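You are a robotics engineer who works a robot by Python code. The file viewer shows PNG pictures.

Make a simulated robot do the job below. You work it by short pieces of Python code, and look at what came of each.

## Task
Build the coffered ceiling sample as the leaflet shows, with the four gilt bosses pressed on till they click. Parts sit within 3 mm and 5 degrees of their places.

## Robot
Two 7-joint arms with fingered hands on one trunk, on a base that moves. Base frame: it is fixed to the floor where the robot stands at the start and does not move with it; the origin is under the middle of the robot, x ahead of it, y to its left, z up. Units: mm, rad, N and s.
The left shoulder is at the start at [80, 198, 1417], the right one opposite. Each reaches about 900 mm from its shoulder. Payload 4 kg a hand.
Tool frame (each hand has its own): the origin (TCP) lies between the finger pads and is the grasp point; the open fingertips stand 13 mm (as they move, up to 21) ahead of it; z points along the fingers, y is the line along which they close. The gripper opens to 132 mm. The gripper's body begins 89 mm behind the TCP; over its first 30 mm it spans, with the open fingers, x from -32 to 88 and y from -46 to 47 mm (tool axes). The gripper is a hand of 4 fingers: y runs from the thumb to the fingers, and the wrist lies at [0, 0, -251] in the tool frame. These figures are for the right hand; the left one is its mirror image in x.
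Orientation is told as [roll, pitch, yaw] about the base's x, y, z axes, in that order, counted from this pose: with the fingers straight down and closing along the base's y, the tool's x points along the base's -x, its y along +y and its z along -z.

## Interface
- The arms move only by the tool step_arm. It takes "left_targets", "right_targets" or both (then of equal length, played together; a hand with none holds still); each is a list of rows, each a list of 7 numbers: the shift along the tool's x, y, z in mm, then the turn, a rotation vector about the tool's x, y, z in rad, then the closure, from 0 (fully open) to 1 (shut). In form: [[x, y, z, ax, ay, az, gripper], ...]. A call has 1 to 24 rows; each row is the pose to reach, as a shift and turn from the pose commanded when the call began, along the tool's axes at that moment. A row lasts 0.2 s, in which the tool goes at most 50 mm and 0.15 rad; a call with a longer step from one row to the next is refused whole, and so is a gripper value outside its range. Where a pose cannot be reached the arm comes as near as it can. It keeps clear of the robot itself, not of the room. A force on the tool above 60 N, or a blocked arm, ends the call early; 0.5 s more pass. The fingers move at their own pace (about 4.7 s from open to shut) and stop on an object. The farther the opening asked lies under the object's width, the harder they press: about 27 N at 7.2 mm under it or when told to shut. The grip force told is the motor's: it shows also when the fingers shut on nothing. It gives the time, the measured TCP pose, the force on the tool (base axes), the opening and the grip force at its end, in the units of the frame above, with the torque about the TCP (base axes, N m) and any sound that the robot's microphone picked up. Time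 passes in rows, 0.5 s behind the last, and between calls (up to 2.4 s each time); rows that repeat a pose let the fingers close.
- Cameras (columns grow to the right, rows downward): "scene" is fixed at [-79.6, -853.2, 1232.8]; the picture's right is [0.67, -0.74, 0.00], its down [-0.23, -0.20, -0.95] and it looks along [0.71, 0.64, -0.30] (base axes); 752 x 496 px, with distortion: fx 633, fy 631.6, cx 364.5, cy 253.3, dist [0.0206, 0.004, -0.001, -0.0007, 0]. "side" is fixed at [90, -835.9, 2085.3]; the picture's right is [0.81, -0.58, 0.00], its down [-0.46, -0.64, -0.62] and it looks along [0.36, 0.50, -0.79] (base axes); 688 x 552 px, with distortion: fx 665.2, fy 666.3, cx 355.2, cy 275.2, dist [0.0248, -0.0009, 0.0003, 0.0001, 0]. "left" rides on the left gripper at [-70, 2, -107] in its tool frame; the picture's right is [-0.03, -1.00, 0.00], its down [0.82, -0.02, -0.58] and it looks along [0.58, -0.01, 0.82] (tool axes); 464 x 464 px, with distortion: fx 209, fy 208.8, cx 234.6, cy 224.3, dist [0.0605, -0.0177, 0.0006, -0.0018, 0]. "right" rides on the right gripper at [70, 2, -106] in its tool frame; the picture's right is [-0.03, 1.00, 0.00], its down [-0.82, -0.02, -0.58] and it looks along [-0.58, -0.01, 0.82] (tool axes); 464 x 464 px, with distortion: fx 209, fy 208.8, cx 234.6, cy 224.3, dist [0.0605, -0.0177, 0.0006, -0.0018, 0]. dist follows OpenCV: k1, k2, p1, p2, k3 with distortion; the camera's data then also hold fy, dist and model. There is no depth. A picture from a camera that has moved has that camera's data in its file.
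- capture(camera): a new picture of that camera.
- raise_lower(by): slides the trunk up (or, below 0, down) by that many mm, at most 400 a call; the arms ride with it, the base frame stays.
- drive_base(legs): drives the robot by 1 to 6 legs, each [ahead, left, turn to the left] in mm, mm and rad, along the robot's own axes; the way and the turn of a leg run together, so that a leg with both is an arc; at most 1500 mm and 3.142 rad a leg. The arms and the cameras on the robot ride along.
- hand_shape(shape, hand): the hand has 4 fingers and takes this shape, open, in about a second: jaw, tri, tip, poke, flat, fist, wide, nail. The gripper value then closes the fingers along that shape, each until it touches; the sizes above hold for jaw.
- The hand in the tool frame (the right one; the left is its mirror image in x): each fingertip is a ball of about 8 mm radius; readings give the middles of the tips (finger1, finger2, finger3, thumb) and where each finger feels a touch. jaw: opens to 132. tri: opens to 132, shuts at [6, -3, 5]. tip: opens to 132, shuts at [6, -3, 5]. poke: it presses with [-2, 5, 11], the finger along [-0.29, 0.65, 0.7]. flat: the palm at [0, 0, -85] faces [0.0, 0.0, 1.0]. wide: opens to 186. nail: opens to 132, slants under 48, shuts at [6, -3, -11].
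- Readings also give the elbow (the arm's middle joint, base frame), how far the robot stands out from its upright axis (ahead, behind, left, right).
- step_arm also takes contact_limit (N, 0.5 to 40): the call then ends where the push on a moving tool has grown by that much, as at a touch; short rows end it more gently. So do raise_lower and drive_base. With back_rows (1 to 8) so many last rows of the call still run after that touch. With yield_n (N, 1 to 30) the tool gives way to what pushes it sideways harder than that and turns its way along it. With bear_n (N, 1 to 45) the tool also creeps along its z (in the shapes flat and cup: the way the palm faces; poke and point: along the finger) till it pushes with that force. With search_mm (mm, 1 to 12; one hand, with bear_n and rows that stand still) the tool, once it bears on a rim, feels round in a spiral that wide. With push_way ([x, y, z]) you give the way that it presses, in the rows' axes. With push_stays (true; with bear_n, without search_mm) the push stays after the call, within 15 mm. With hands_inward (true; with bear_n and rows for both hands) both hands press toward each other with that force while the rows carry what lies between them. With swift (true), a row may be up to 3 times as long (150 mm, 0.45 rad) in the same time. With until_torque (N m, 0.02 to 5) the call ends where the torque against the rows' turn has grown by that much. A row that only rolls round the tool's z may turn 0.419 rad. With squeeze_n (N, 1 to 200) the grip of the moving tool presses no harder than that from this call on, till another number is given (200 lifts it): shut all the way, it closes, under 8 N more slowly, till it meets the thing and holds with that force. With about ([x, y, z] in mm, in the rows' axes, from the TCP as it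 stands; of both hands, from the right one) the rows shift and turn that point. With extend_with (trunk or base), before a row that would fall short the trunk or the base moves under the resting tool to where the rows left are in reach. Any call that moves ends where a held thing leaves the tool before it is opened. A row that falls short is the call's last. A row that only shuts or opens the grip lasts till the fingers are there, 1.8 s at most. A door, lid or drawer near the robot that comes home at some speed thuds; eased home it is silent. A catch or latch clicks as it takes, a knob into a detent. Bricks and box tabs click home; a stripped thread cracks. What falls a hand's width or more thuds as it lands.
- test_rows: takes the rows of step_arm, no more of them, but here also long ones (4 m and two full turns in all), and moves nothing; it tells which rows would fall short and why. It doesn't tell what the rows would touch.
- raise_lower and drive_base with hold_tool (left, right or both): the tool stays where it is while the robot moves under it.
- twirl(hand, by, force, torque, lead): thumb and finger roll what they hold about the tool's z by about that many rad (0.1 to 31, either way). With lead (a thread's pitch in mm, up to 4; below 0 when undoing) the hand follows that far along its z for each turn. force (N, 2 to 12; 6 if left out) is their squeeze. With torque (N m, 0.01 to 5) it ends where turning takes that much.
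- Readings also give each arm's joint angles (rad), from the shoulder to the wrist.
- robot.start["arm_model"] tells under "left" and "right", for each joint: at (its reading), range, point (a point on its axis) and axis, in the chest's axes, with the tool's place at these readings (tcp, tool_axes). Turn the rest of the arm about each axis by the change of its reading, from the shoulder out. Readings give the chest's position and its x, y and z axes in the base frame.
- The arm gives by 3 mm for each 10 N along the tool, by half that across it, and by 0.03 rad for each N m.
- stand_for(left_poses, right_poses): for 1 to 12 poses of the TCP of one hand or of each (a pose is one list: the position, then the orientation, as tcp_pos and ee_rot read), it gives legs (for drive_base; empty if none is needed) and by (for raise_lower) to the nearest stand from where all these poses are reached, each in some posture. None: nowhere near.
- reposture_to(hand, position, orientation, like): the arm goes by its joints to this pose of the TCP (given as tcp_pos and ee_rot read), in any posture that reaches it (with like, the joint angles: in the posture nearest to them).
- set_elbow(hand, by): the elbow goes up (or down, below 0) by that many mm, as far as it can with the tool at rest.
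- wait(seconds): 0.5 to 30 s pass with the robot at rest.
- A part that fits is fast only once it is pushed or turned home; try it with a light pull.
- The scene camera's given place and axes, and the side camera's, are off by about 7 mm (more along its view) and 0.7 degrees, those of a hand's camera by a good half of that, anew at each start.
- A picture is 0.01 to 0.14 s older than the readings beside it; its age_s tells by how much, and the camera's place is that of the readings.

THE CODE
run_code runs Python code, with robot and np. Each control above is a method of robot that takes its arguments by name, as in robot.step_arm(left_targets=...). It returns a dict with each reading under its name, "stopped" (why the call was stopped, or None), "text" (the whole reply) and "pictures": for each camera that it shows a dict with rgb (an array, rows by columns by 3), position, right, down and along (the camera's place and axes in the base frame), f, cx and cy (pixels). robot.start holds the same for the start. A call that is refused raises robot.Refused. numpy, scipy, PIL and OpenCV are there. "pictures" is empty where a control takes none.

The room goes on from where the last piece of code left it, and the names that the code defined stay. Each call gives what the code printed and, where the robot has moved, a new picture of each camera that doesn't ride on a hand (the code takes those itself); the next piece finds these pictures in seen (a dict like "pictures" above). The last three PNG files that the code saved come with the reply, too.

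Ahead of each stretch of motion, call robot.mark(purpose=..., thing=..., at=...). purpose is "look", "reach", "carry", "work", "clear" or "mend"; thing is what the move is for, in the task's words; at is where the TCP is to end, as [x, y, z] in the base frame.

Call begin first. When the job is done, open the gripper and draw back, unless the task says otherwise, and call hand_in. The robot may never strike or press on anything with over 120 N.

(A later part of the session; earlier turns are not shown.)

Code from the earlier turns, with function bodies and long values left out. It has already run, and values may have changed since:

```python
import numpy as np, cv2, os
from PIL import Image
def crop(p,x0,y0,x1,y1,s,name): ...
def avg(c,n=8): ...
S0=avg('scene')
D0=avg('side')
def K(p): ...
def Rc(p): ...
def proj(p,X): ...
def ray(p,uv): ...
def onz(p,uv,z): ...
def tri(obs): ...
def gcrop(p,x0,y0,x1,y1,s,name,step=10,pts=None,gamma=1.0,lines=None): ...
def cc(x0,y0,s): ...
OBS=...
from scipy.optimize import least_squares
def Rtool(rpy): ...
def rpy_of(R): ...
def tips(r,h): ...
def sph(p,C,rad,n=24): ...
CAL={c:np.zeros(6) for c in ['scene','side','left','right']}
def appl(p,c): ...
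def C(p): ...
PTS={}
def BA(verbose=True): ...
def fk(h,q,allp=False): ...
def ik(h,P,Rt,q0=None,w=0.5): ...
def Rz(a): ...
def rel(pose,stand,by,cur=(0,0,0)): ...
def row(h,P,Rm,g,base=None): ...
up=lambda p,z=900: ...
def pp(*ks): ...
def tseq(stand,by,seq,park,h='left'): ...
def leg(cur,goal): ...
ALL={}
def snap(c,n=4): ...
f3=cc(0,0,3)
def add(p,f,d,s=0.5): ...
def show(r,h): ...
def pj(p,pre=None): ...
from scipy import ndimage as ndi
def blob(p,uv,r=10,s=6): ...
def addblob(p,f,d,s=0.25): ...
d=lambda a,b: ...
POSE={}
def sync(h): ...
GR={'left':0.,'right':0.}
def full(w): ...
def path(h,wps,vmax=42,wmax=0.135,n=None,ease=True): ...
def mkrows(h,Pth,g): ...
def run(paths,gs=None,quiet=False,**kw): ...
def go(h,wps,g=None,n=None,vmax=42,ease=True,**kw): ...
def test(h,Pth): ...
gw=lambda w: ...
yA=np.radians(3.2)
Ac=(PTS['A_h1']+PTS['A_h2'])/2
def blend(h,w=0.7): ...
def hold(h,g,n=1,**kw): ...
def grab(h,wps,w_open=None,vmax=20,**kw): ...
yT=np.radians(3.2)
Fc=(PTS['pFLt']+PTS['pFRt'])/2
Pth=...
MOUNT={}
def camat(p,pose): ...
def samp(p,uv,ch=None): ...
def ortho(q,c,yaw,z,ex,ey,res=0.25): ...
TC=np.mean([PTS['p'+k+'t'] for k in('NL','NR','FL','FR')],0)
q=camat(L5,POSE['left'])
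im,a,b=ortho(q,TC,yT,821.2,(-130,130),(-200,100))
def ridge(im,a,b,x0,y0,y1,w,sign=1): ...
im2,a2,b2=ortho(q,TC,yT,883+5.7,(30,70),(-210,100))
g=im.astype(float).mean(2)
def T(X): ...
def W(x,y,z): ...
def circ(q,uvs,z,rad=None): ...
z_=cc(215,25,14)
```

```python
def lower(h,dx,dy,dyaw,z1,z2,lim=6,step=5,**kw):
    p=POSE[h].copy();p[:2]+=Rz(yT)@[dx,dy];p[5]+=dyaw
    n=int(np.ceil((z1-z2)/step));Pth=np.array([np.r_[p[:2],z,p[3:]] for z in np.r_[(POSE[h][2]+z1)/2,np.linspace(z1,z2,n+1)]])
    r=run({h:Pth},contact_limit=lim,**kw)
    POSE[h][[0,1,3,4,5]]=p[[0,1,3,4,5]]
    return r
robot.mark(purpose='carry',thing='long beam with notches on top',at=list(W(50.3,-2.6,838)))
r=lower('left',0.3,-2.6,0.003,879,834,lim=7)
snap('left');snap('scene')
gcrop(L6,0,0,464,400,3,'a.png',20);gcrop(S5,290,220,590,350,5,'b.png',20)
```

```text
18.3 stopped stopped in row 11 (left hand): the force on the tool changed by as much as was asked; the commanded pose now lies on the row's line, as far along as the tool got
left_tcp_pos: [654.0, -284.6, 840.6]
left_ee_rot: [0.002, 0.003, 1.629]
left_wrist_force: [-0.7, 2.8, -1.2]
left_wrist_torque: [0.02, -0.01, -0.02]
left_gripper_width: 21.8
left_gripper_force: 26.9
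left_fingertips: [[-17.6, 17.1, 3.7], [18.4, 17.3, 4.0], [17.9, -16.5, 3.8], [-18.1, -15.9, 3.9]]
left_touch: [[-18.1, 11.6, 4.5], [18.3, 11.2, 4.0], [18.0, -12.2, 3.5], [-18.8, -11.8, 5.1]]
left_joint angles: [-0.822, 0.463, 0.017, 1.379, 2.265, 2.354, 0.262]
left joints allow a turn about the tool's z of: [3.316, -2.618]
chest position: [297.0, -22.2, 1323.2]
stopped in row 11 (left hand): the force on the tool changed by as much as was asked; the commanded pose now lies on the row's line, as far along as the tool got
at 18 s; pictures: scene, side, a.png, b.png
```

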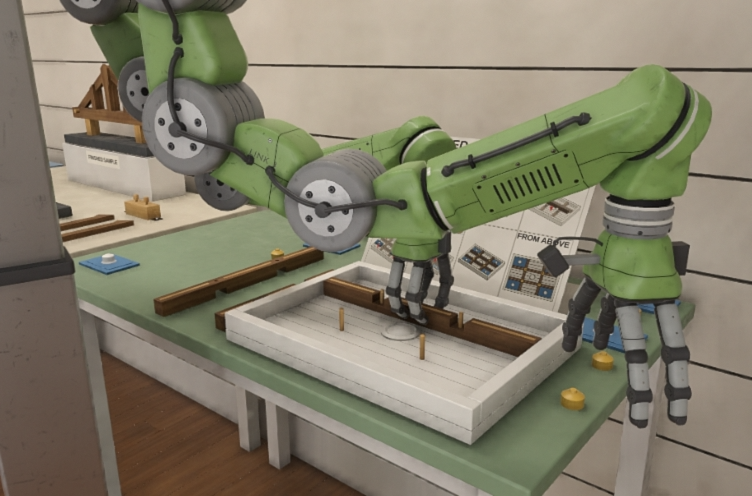

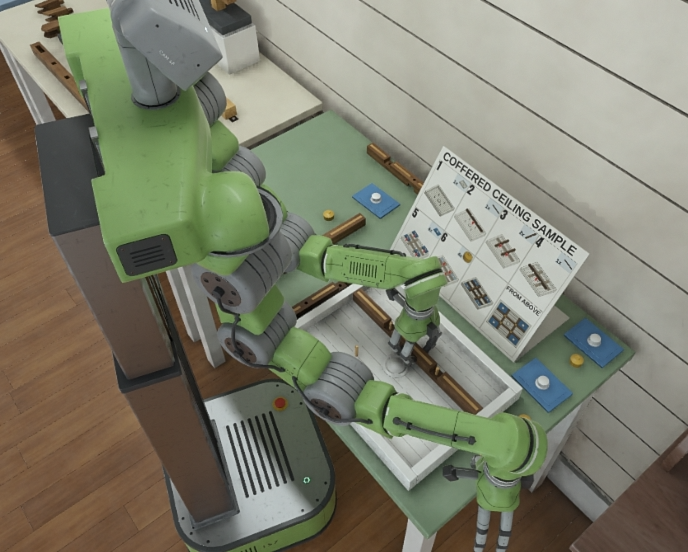

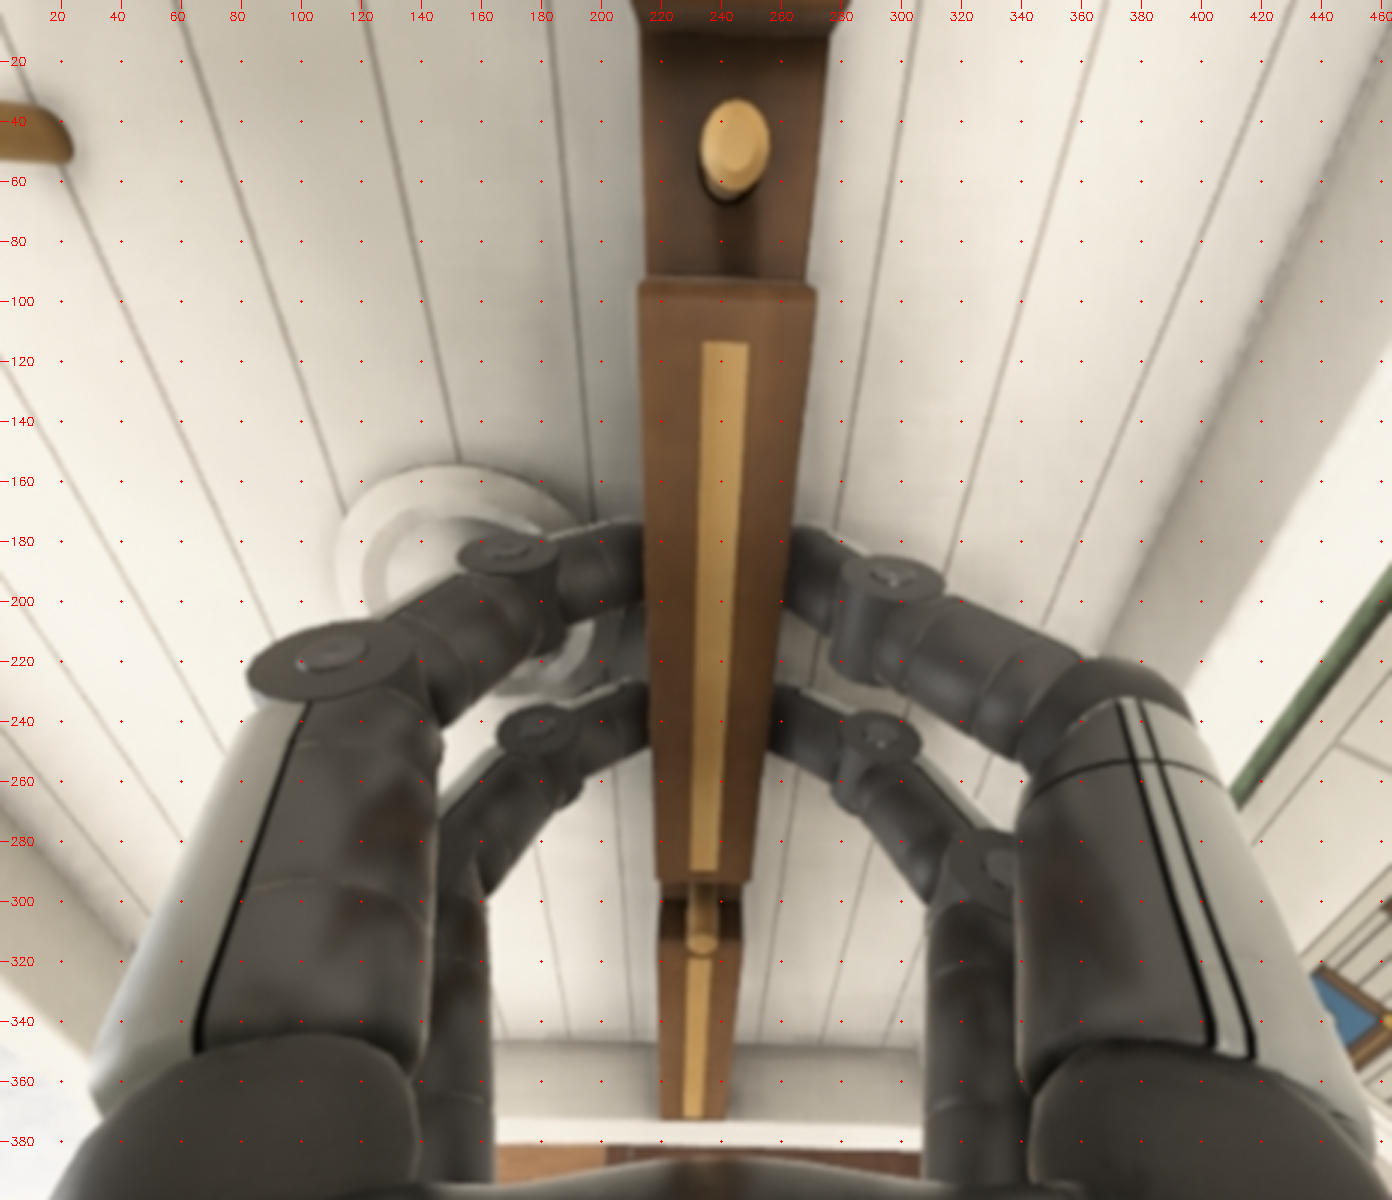

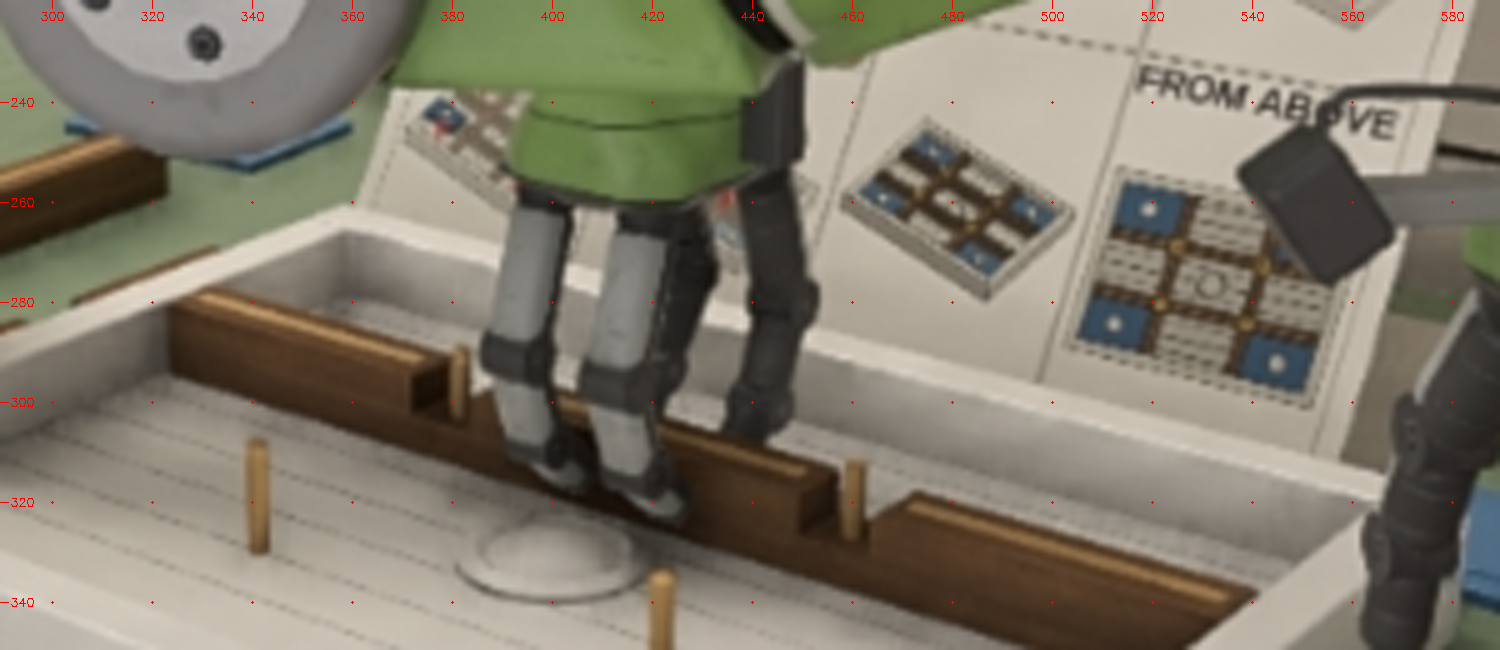

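```python
def toolpt(p,uv,x):
    q=camat(p,np.zeros(6));d=ray(q,uv);Rm=Rtool([0,0,0]);o=Rm.T@q['position'];d=Rm.T@d;return o+d*(x-o[0])/d[0]
for p,us in [(L2,[(240,562),(178,572),(166,688),(1191,582),(1252,600)]),(L3,[(440,551),(386,558),(258,664),(165,692),(963,575),(1020,592)]),(L6,[(510,551),(458,558),(333,653),(247,678),(891,576),(944,586)])]:
    print(p['id'],[toolpt(p,f3(*u),-27)[1:] for u in us])
Cc=(PTS['C_h1']+PTS['C_h2'])/2
print(T(Cc),T(PTS['oNL']),T(PTS['oFL']),d('C_h1','C_h2'),d('C_nl','C_fl'))
```

```text
L2 [array([ 69.88, -19.8 ]), array([ 75.85, -23.54]), array([ 59.43, -50.12]), array([-69.38, -18.47]), array([-74.39, -23.87])]
L3 [array([ 43.93, -13.73]), array([ 50.76, -16.85]), array([ 52.94, -45.33]), array([ 59.05, -50.81]), array([-36.32, -17.46]), array([-42.75, -22.72])]
L6 [array([ 33.48, -12.89]), array([ 40.47, -16.03]), array([ 46.09, -42.76]), array([ 52.54, -48.04]), array([-25.26, -18.29]), array([-32.31, -21.27])]
[ -4.83 255.21 820.71] [-159.08  217.83  847.76] [158.31 218.8  847.63] (np.float64(100.38), np.float64(2.39)) (np.float64(275.82), np.float64(2.56))
at 18 s; pictures: none, as the robot has not moved
```

```python
yC=np.radians(2.5)
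def release_and_go(h,w0,wps,w1=None,n=None,thing='',nxt='',**kw):
    Pth=path(h,wps,n=n,**kw);Pth=np.vstack([POSE[h][None],Pth]);N=len(Pth)
    g=[gw(w0)]*3+[gw(w0 if w1 is None else w1)]*(N-3)
    return Pth,g
Cg=W(-4.8,290,866)
p0=POSE['left'].copy()
robot.mark(purpose='clear',thing='long beam with notches on top',at=[p0[0],p0[1],885])
Pth,g=release_and_go('left',36,[(p0[0],p0[1],885,p0[5])]);r=run({'left':Pth},{'left':g},quiet=True)
Pth=path('left',[(Cg[0]+25,Cg[1]-100,896,0.55),(Cg[0],Cg[1],866,yC)],n=13)
if test('left',Pth):
    robot.mark(purpose='reach',thing='first short beam',at=list(Cg))
    r=run({'left':Pth},{'left':gw(96)})
    snap('left');snap('scene');snap('side')
    gcrop(L7,0,0,464,400,3,'a.png',20,pts=pj(L7));gcrop(S6,170,170,400,340,6,'b.png',20)
```

```text
13 every row is in reach
24.1 stopped None
left_tcp_pos: [581.8, 8.4, 866.9]
left_ee_rot: [-0.005, 0.002, 0.044]
left_wrist_force: [0.1, -0.3, 0.3]
left_wrist_torque: [-0.03, 0.0, 0.0]
left_gripper_width: 90.3
left_gripper_force: 0.0
left_fingertips: [[-18.1, 55.7, 5.0], [18.3, 55.6, 4.8], [17.6, -56.2, 5.2], [-19.4, -55.7, 4.8]]
left_joint angles: [-0.466, -0.84, 0.852, 1.918, 2.164, 2.499, -1.78]
left joints allow a turn about the tool's z of: [1.396, -5.061]
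chest position: [296.6, -19.9, 1323.5]
at 24 s; pictures: scene, side, a.png, b.png
```

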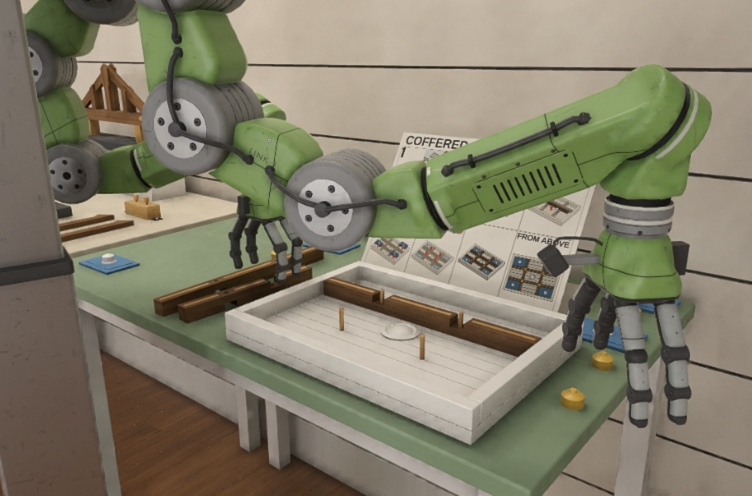

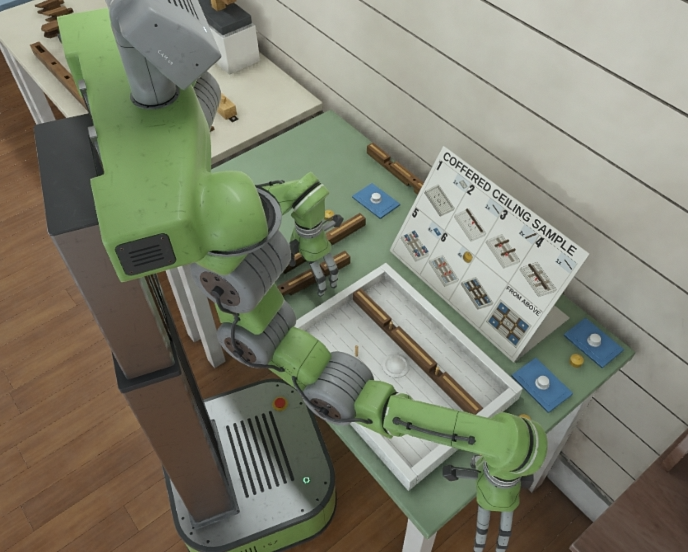

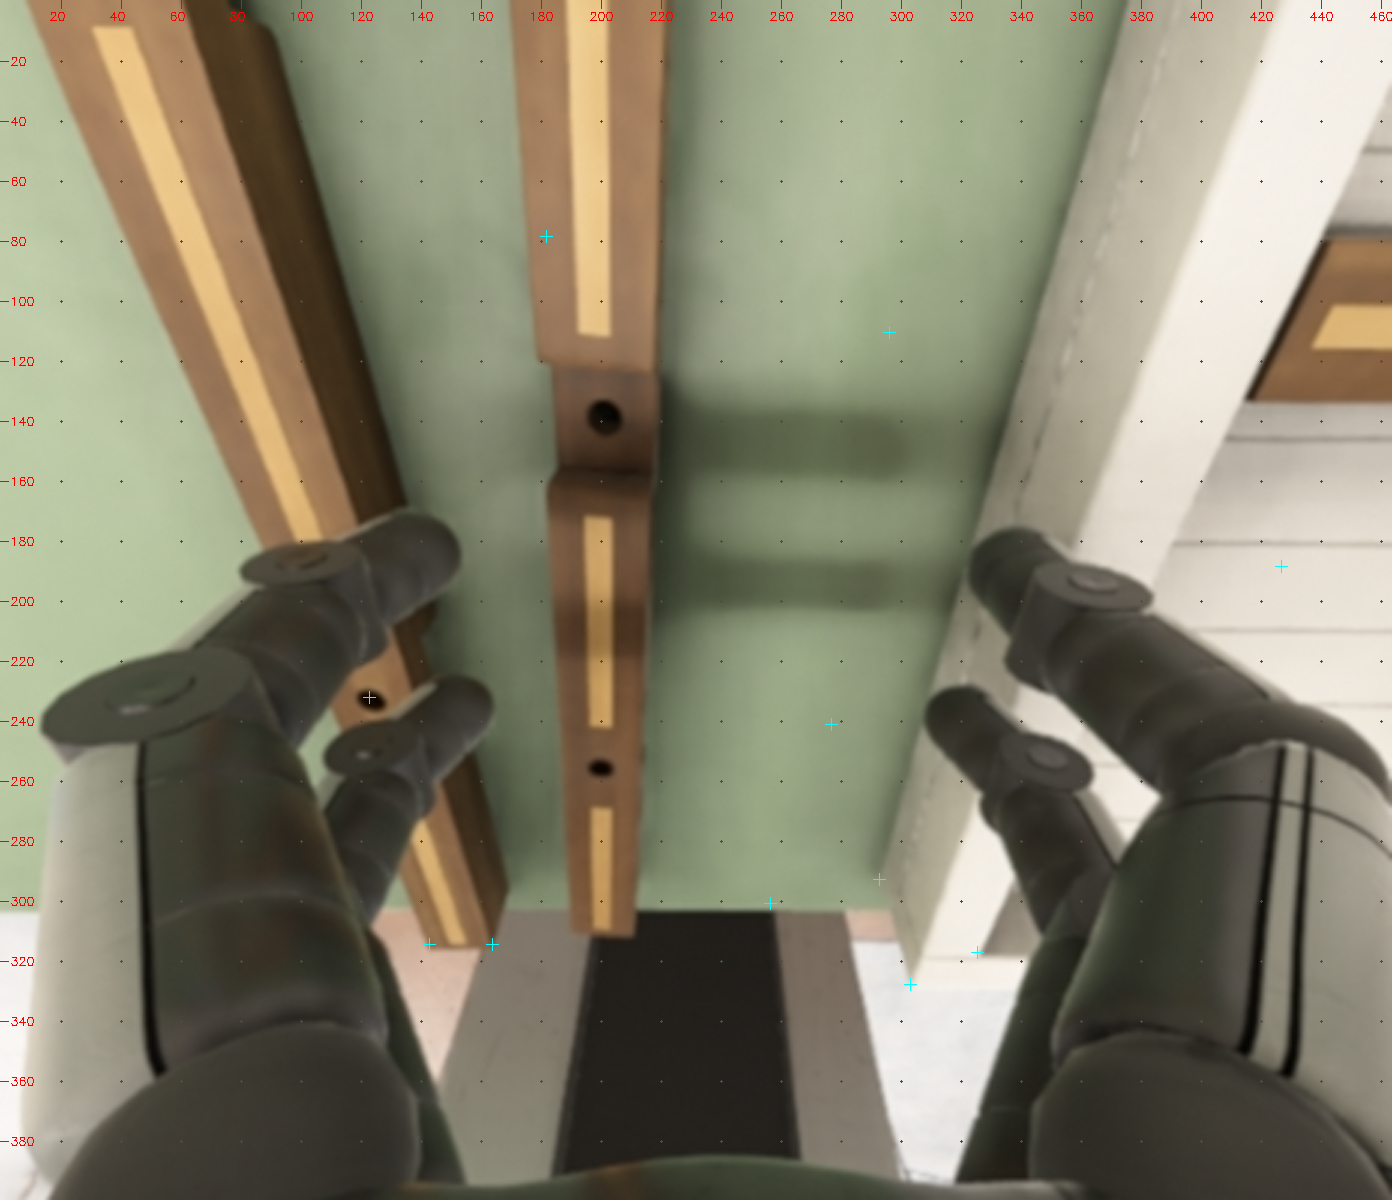

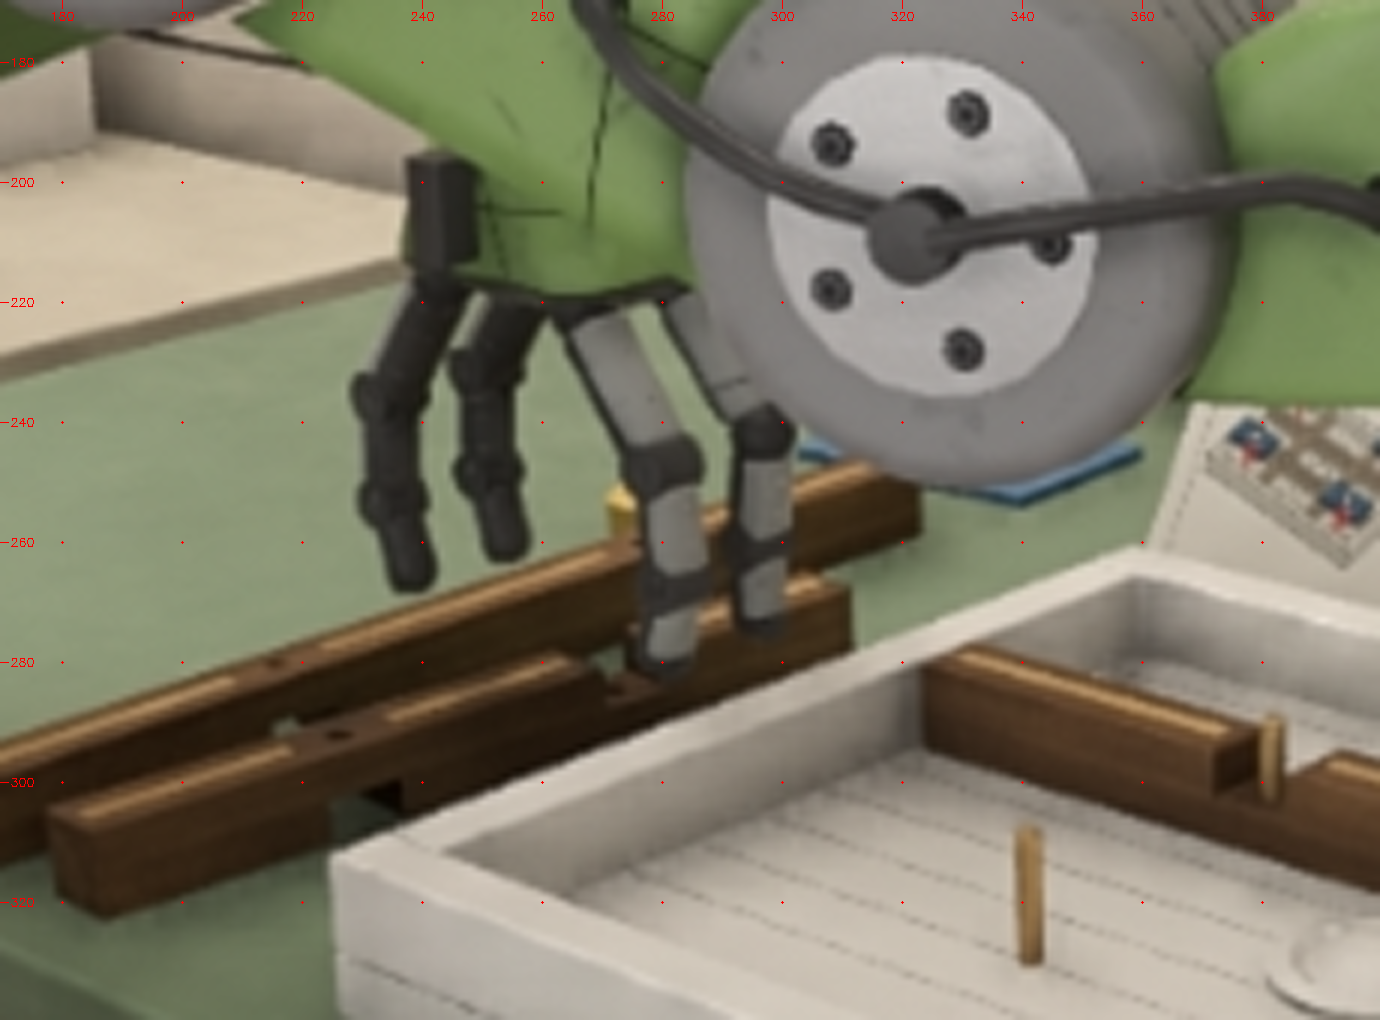

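```python
q=camat(L7,POSE['left']);q2=C(L7)
for qq in(q,q2):
    h2=onz(qq,blob(L7,f3(604,417),11)[0],814);h1=onz(qq,blob(L7,f3(601,767),7)[0],827.5)
    print(h1,h2,np.linalg.norm((h2-h1)[:2]),np.degrees(np.arctan2(*(h2-h1)[1::-1])),'B_h1',onz(qq,blob(L7,f3(371,700),7)[0],827.5),PTS['B_h1'],onz(qq,f3(908,988),847.7),PTS['oNL'])
    print([onz(qq,f3(*u),827.5) for u in[(589,5),(594,333),(601,925)]])
print(onz(C(S6),cc(170,170,6)(340,735),827.5))
print(list(ALL))
Dl=[p for k,p in ALL.items() if k[0]=='D'][-1]
a=np.abs(S6['rgb'].astype(int)-S0['rgb']).clip(0,85).astype(np.uint8)*3;b=np.abs(Dl['rgb'].astype(int)-D0['rgb']).clip(0,85).astype(np.uint8)*3
Image.fromarray(np.hstack([a,b[56:]])).save('a.png')
```

```text
[512.4   36.27 827.5 ] [613.03  34.22 814.  ] 100.6585133985353 -1.1699259088790501 B_h1 [534.56 100.16 827.5 ] [534.65 102.25 827.59] [432.48 -75.12 847.7 ] [432.23 -74.8  847.76]
[array([676.52,  32.82, 827.5 ]), array([632.05,  34.  , 827.5 ]), array([430.33,  37.87, 827.5 ])]
[510.94  37.81 827.5 ] [612.29  35.84 814.  ] 101.36513961969385 -1.1159609296456667 B_h1 [533.35 101.99 827.5 ] [534.65 102.25 827.59] [429.47 -74.93 847.7 ] [432.23 -74.8  847.76]
[array([676.02,  34.57, 827.5 ]), array([631.43,  35.69, 827.5 ]), array([427.9 ,  39.31, 827.5 ])]
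[513.31  39.23 827.5 ]
['L1', 'R1', 'S1', 'D1', 'L2', 'R2', 'S2', 'D2', 'L3', 'S3', 'D3', 'L4', 'L5', 'S4', 'D4', 'L6', 'S5', 'L7', 'S6', 'D5']
at 24 s; pictures: a.png
```

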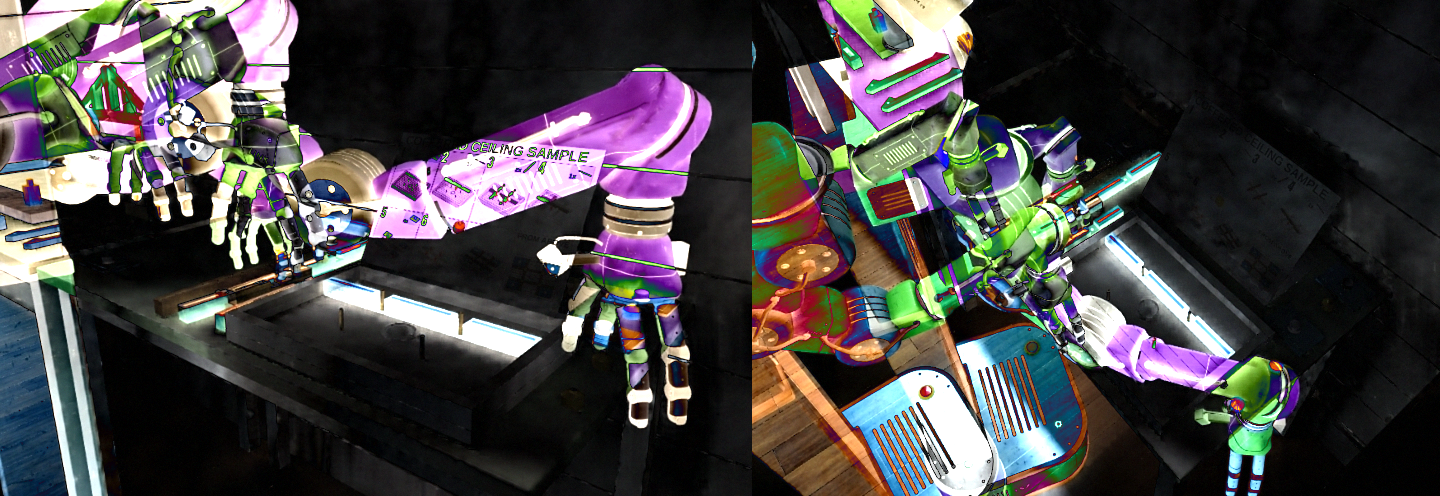

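```python
for k in [k for k in OBS if k.startswith(('A_','C_'))]: pass
Cc=np.array([562.5,36.0]);yC=np.radians(-1.15)
P1_=path('left',[(Cc[0],Cc[1],848,yC)],n=9)
z=np.array([[Cc[0],Cc[1],zz,0,0,yC] for zz in(838,828,821.5,821.5,821.5,821.5)])
Pth=np.vstack([P1_,z]);g=[gw(42)]*(len(Pth)-2)+[1,1]
if test('left',Pth):
    robot.mark(purpose='reach',thing='first short beam',at=[Cc[0],Cc[1],821.5])
    r=run({'left':Pth},{'left':g})
    snap('left')
    gcrop(L8,0,0,464,400,3,'a.png',20)
```

```text
15 every row is in reach
29.0 stopped None
left_tcp_pos: [563.0, 36.9, 821.4]
left_ee_rot: [-0.002, 0.002, -0.017]
left_wrist_force: [0.2, 0.8, 0.3]
left_mean force: [-0.04, 0.04, 0.07]
left_wrist_torque: [0.03, -0.04, 0.01]
left_gripper_width: 21.0
left_gripper_force: 26.6
left_fingertips: [[-18.5, 16.9, 5.0], [17.3, 15.8, 4.7], [17.7, -16.8, 5.6], [-19.5, -17.0, 3.9]]
left_touch: [[-18.2, 10.8, 4.5], [17.5, 11.5, 5.4], [18.1, -12.4, 5.9], [-18.6, -13.5, 4.1]]
left_joint angles: [-0.419, -0.86, 0.648, 2.0, 2.346, 2.238, -1.707]
left joints allow a turn about the tool's z of: [1.396, -4.712]
chest position: [296.4, -19.6, 1323.5]
at 29 s; pictures: scene, side, a.png
```

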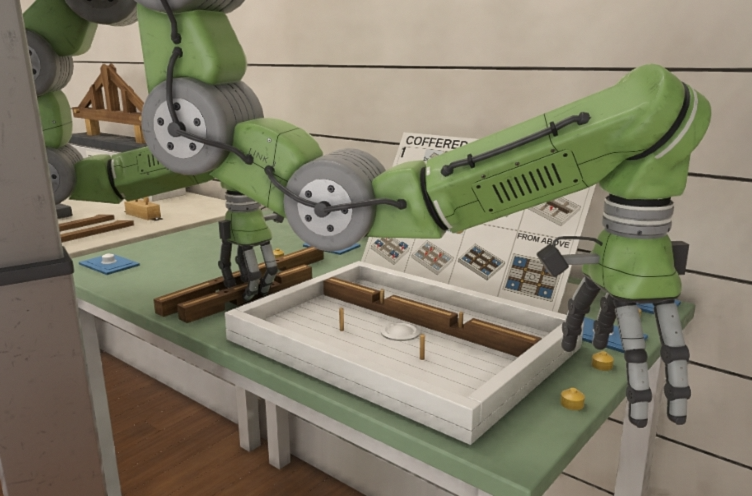

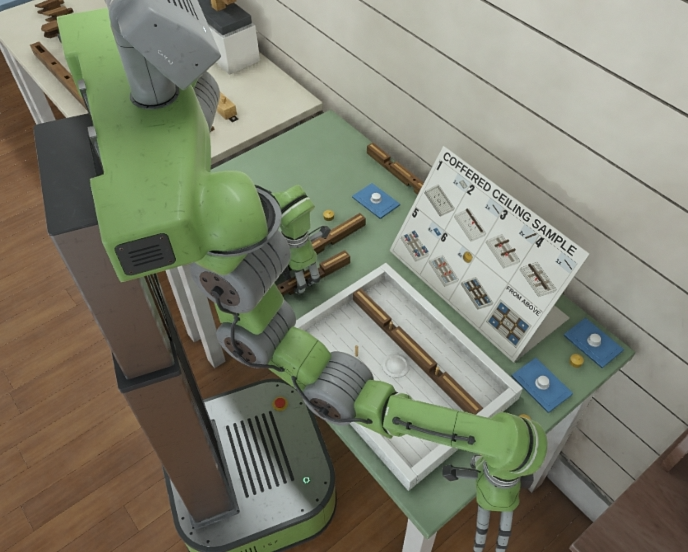

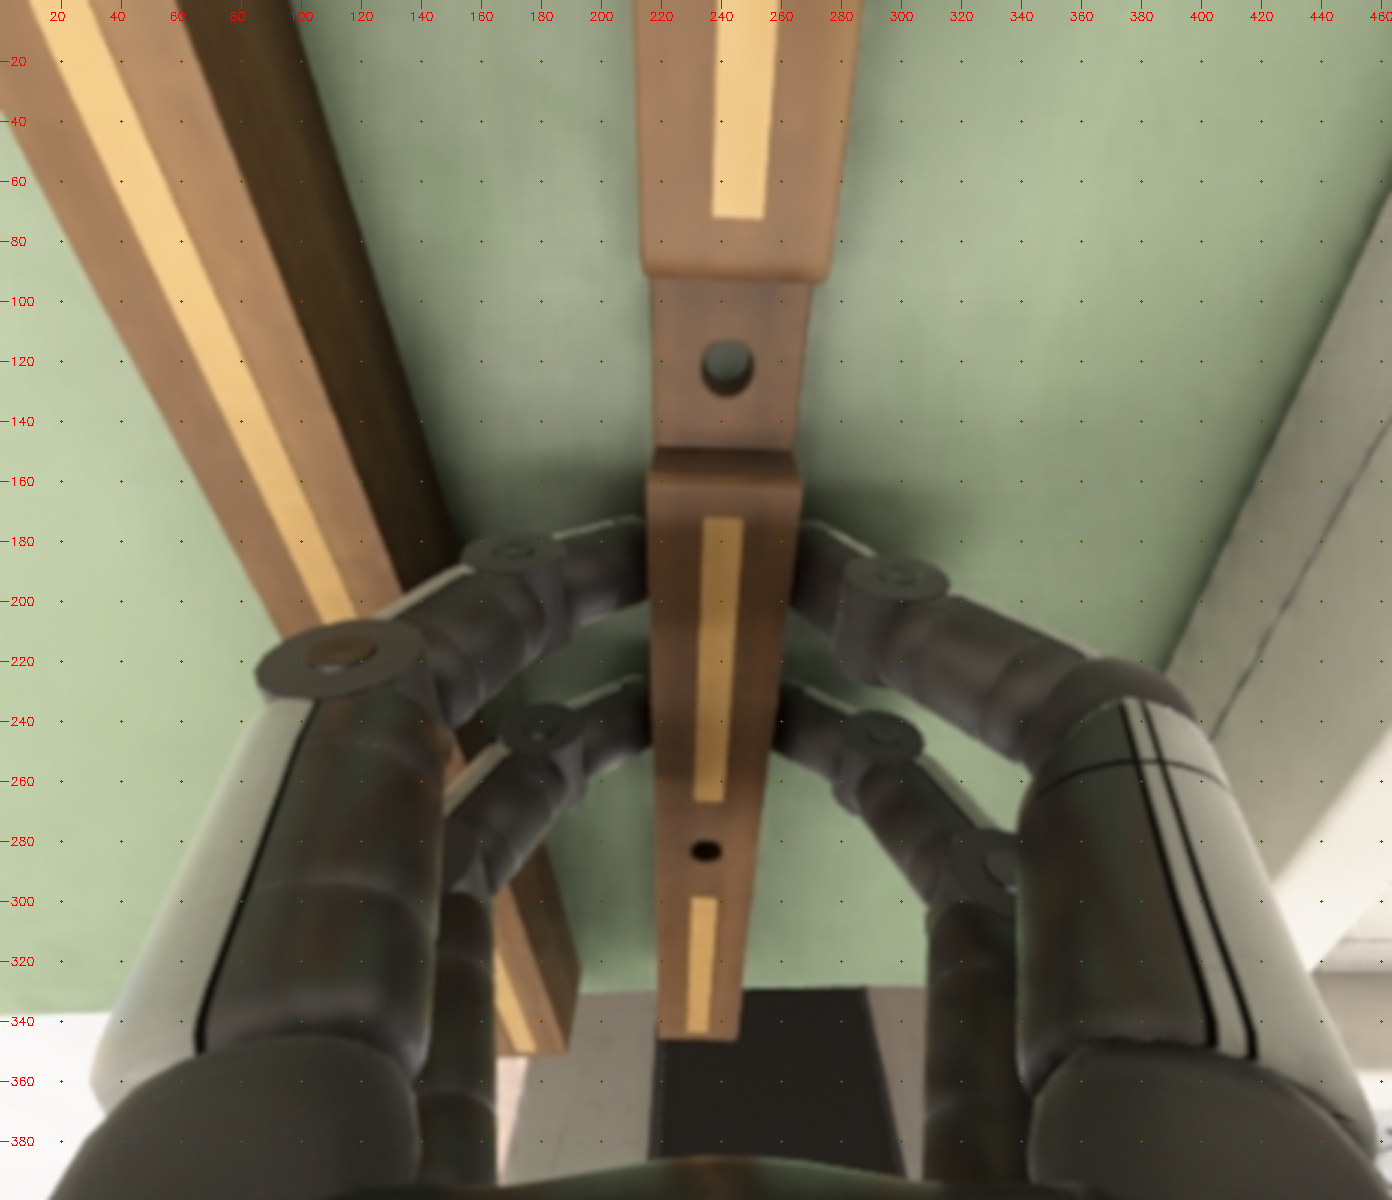

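```python
def runlong(h,Pth,g=None,**kw):
    k=int(np.ceil(len(Pth)/22));parts=np.array_split(np.arange(len(Pth)),k)
    g=np.broadcast_to(GR[h] if g is None else g,len(Pth))
    for i,ix in enumerate(parts):
        if not test(h,Pth[ix]): return None
        r=run({h:Pth[ix]},{h:g[ix]},quiet=i<k-1,**kw)
        if r['stopped']: show(r,h);return r
    return r
G=W(0,-77,882);y2=yT+np.pi
Pth=path('left',[(Cc[0],Cc[1],852,yC),(Cc[0]+10,Cc[1]-20,893,yC+0.3),(G[0],G[1]+12,895,y2-0.1),(G[0],G[1],882,y2)],wmax=0.145)
rows=[]
for p in Pth[::2]:
    w=row('left',p[:3],Rtool(POSE['left'][3:]),1,(POSE['left'][:3],Rtool(POSE['left'][3:])));w[5]=float(-(p[5]-POSE['left'][5]));rows.append(w)
t=robot.test_rows(left_targets=rows)['text'];print(t)
if t.startswith('every'):
    robot.mark(purpose='carry',thing='first short beam',at=list(G))
    r=runlong('left',Pth)
    snap('left');snap('scene')
    gcrop(L9,0,0,464,400,3,'a.png',20);gcrop(S7,290,220,590,370,5,'b.png',20);gcrop(L9,215,95,270,150,14,'c.png',10,gamma=0.7)
```

```text
every row is in reach
left fingertips at the last pose, as now bent (base frame): [[590.0, -376.0, 878.0], [626.0, -374.0, 878.0], [624.0, -341.0, 878.0], [587.0, -343.0, 879.0]]
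13 every row is in reach
12 every row is in reach
35.1 stopped None
left_tcp_pos: [607.1, -359.2, 882.6]
left_ee_rot: [-0.001, 0.0, -3.089]
left_wrist_force: [-0.1, -0.2, -2.0]
left_wrist_torque: [-0.02, -0.02, -0.01]
left_gripper_width: 21.0
left_gripper_force: 26.4
left_fingertips: [[-18.5, 16.9, 5.0], [17.3, 15.8, 4.7], [17.7, -16.8, 5.6], [-19.5, -17.0, 3.9]]
left_touch: [[-18.2, 10.4, 5.7], [18.2, 11.8, 4.8], [18.2, -11.3, 5.6], [-18.5, -13.4, 4.0]]
left_joint angles: [-0.963, 0.578, 0.194, 1.059, 2.295, 2.309, 2.004]
left joints allow a turn about the tool's z of: [5.236, -0.873]
chest position: [296.5, -23.0, 1327.0]
at 35 s; pictures: scene, side, a.png, b.png, c.png
```

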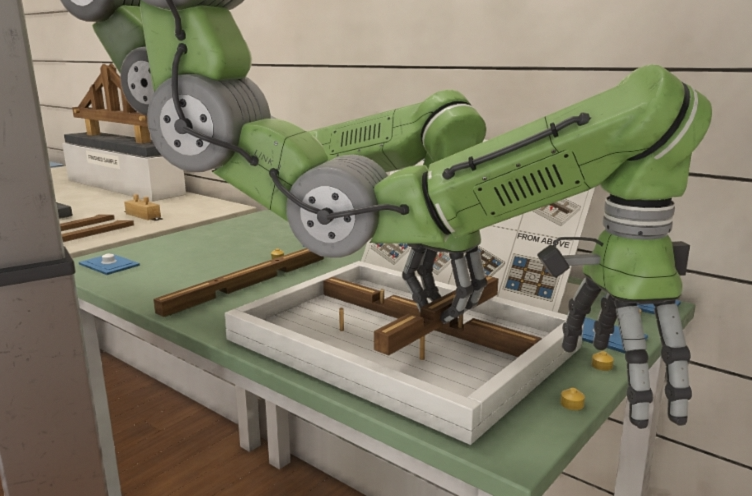

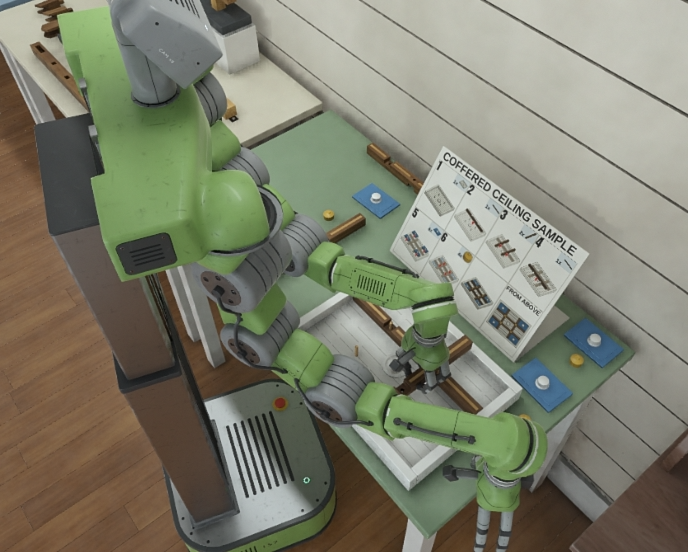

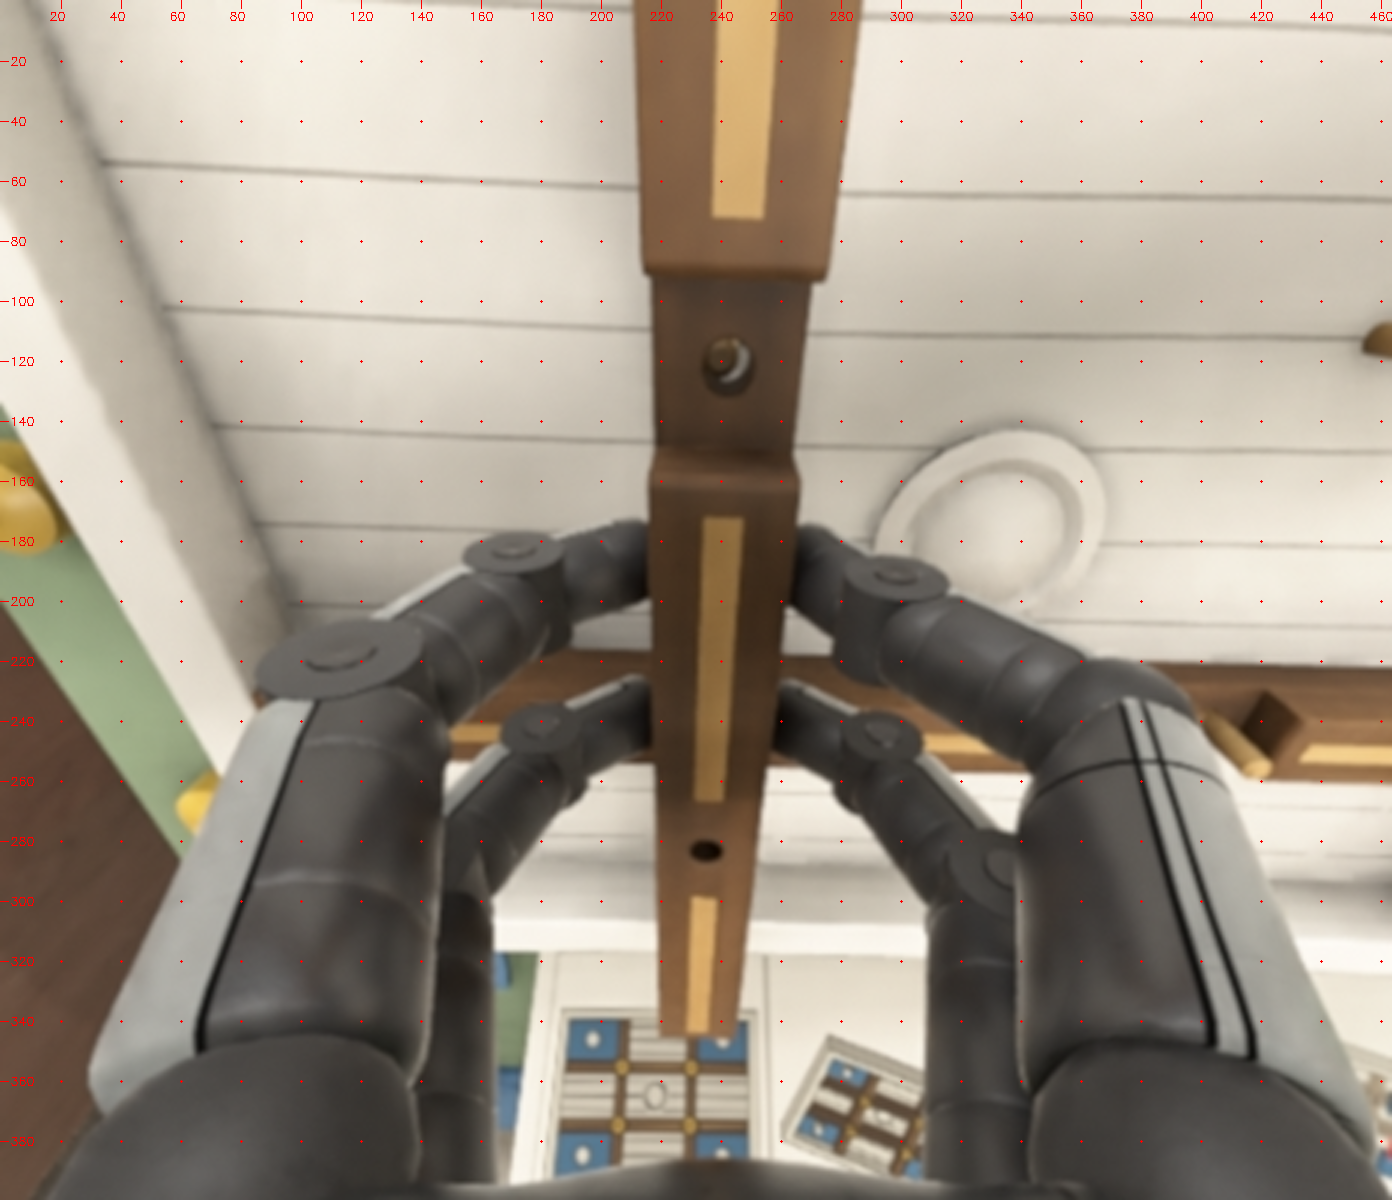

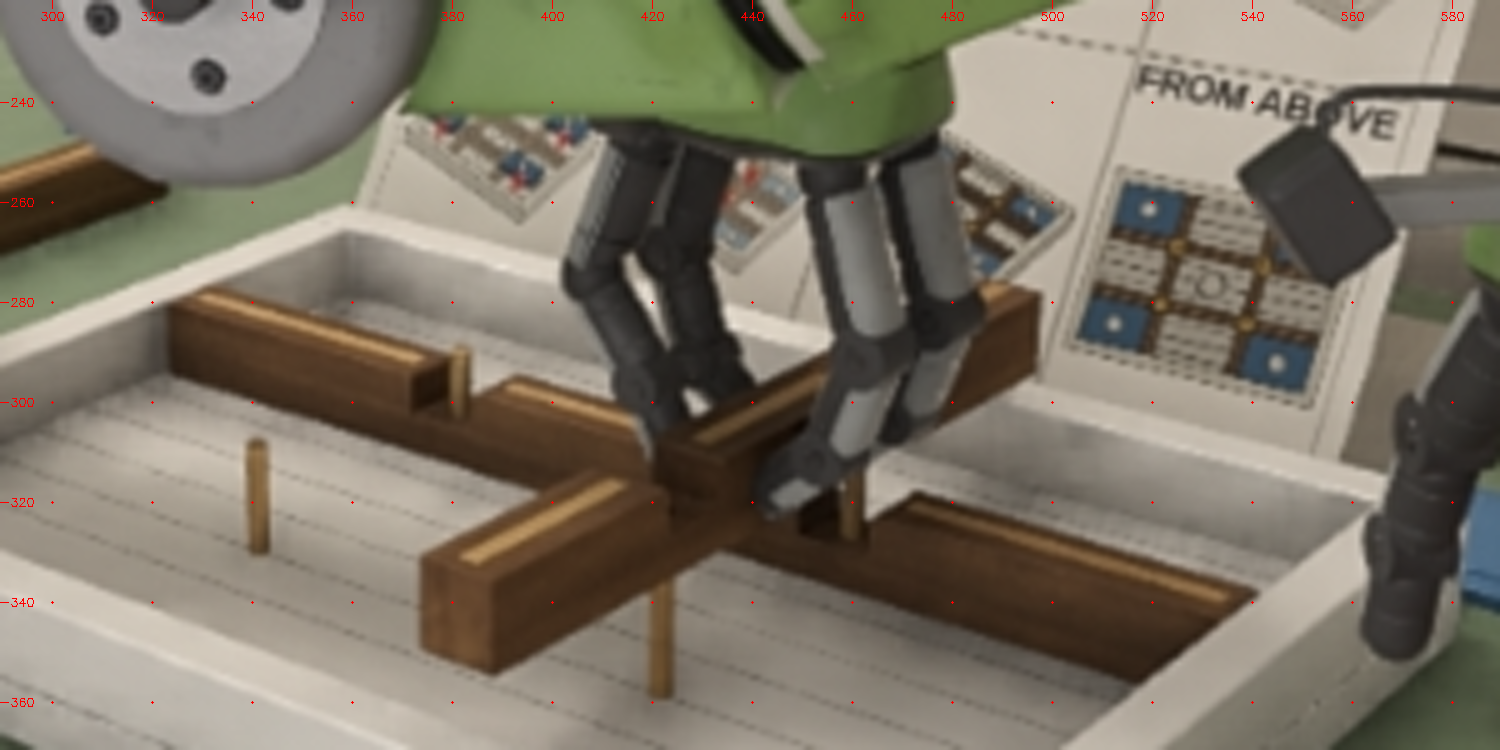

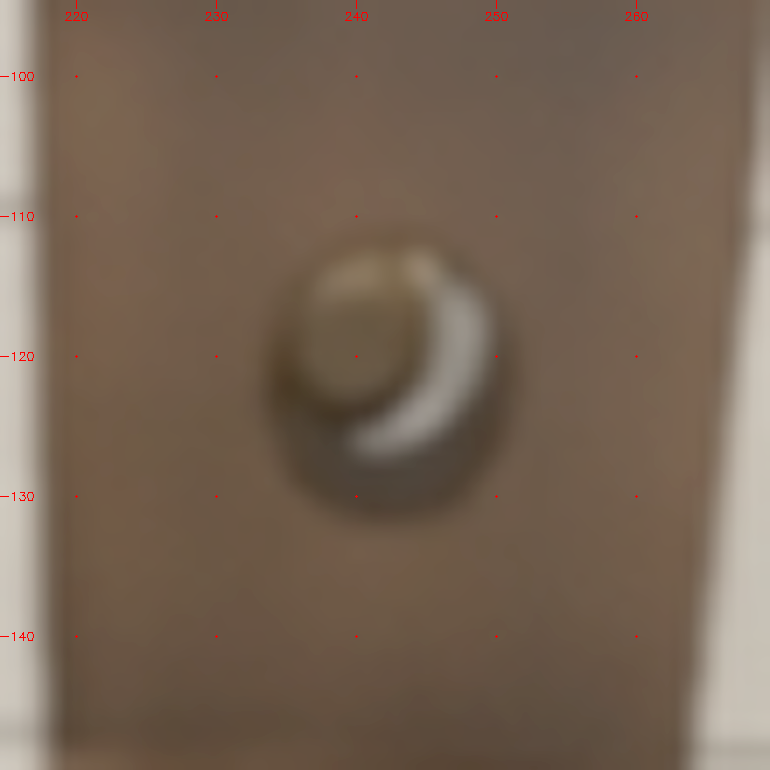

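```python
def floorslope(q,spans,xs=(-99,-74.25,-49.5,-24.75,0)):
    im,a,b=ortho(q,TC,yT,821,(-130,130),(-200,200))
    out=[]
    for x0 in xs:
        v=[(np.mean(s),ridge(im,a,b,x0,s[0],s[1],5,-1)) for s in spans];v=np.array(v)
        c=np.polyfit(v[:,0],v[:,1],1);print(x0,v[:,1],'yaw mrad',round(-1000*c[0],1))
def stripe_x(q,z,y0,xs):
    im,a,b=ortho(q,TC,yT+np.pi/2,z,(y0-15,y0+15),(-200,200))
    v=np.array([(x,ridge(im,a,b,y0,-x-5,-x+5,7)) for x in xs]);c=np.polyfit(v[:,0],v[:,1],1);print('stripe',v[:,1],'yaw mrad',round(1000*c[0],1))
q=camat(L9,POSE['left']);z_=cc(215,95,14);dz=882-821.5
print('hole',circ(q,[z_(*u) for u in [(390,236),(263,385),(517,385),(385,526),(300,485),(480,485)]],814+dz))
print('hole2',T(onz(q,blob(L9,f3(706,851),8)[0],827.5+dz)))
print('pin',circ(q,[z_(*u) for u in [(438,330),(428,385),(395,415),(355,432),(430,290)]],854.5,3.7),T(onz(q,z_(353,343),857)))
print('FL pin',T(onz(q,f3(1258,768),857)))
floorslope(q,[(-185,-165),(-160,-140),(-130,-110),(-50,-30),(30,50)],(-74.25,-49.5,-24.75))
stripe_x(q,827.5+dz,-77,[-75,-25,0,25,80,120])
```

```text
hole [-50.7  -76.81   4.45]
hole2 [ 52.   -77.78 888.  ]
pin [-49.36 -78.02   4.  ] [-49.34 -77.8  857.  ]
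FL pin [ 49.02  71.95 857.  ]
-74.25 [-74.11 -74.2  -74.28 -74.51 -74.75] yaw mrad 2.9
-49.5 [-49.16 -49.18 -49.31 -49.57 -49.78] yaw mrad 3.0
-24.75 [-24.24 -24.2  -24.35 -24.56 -24.78] yaw mrad 2.7
stripe [-76.85 -77.12 -77.38 -77.49 -77.94 -78.24] yaw mrad -7.3
at 35 s; pictures: none, as the robot has not moved
```

```python
robot.mark(purpose='carry',thing='first short beam',at=list(W(1.2,-77.6,839)))
r=lower('left',1.2,-0.6,0.009,878,834,lim=7)
snap('left');snap('scene');snap('side')
gcrop(L10,0,0,464,400,3,'a.png',20);gcrop(S8,290,220,590,390,5,'b.png',20);gcrop(D6,340,125,450,225,10,'c.png',10,gamma=0.7)
```

```text
38.1 stopped stopped in row 11 (left hand): the force on the tool changed by as much as was asked; the commanded pose now lies on the row's line, as far along as the tool got
left_tcp_pos: [607.6, -359.5, 839.6]
left_ee_rot: [0.003, -0.001, -3.082]
left_wrist_force: [-0.6, -0.7, 1.3]
left_wrist_torque: [-0.03, -0.03, -0.02]
left_gripper_width: 21.3
left_gripper_force: 27.0
left_fingertips: [[-18.5, 16.9, 5.0], [17.7, 16.5, 3.9], [17.7, -16.8, 5.6], [-19.5, -17.0, 3.9]]
left_touch: [[-18.1, 11.2, 4.7], [17.4, 11.6, 3.6], [18.3, -13.1, 5.0], [-18.8, -13.2, 3.9]]
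left_joint angles: [-0.962, 0.611, 0.098, 1.002, 2.419, 2.11, 2.131]
left joints allow a turn about the tool's z of: [5.236, -0.873]
chest position: [296.5, -22.7, 1326.7]
stopped in row 11 (left hand): the force on the tool changed by as much as was asked; the commanded pose now lies on the row's line, as far along as the tool got
at 38 s; pictures: scene, side, a.png, b.png, c.png
```

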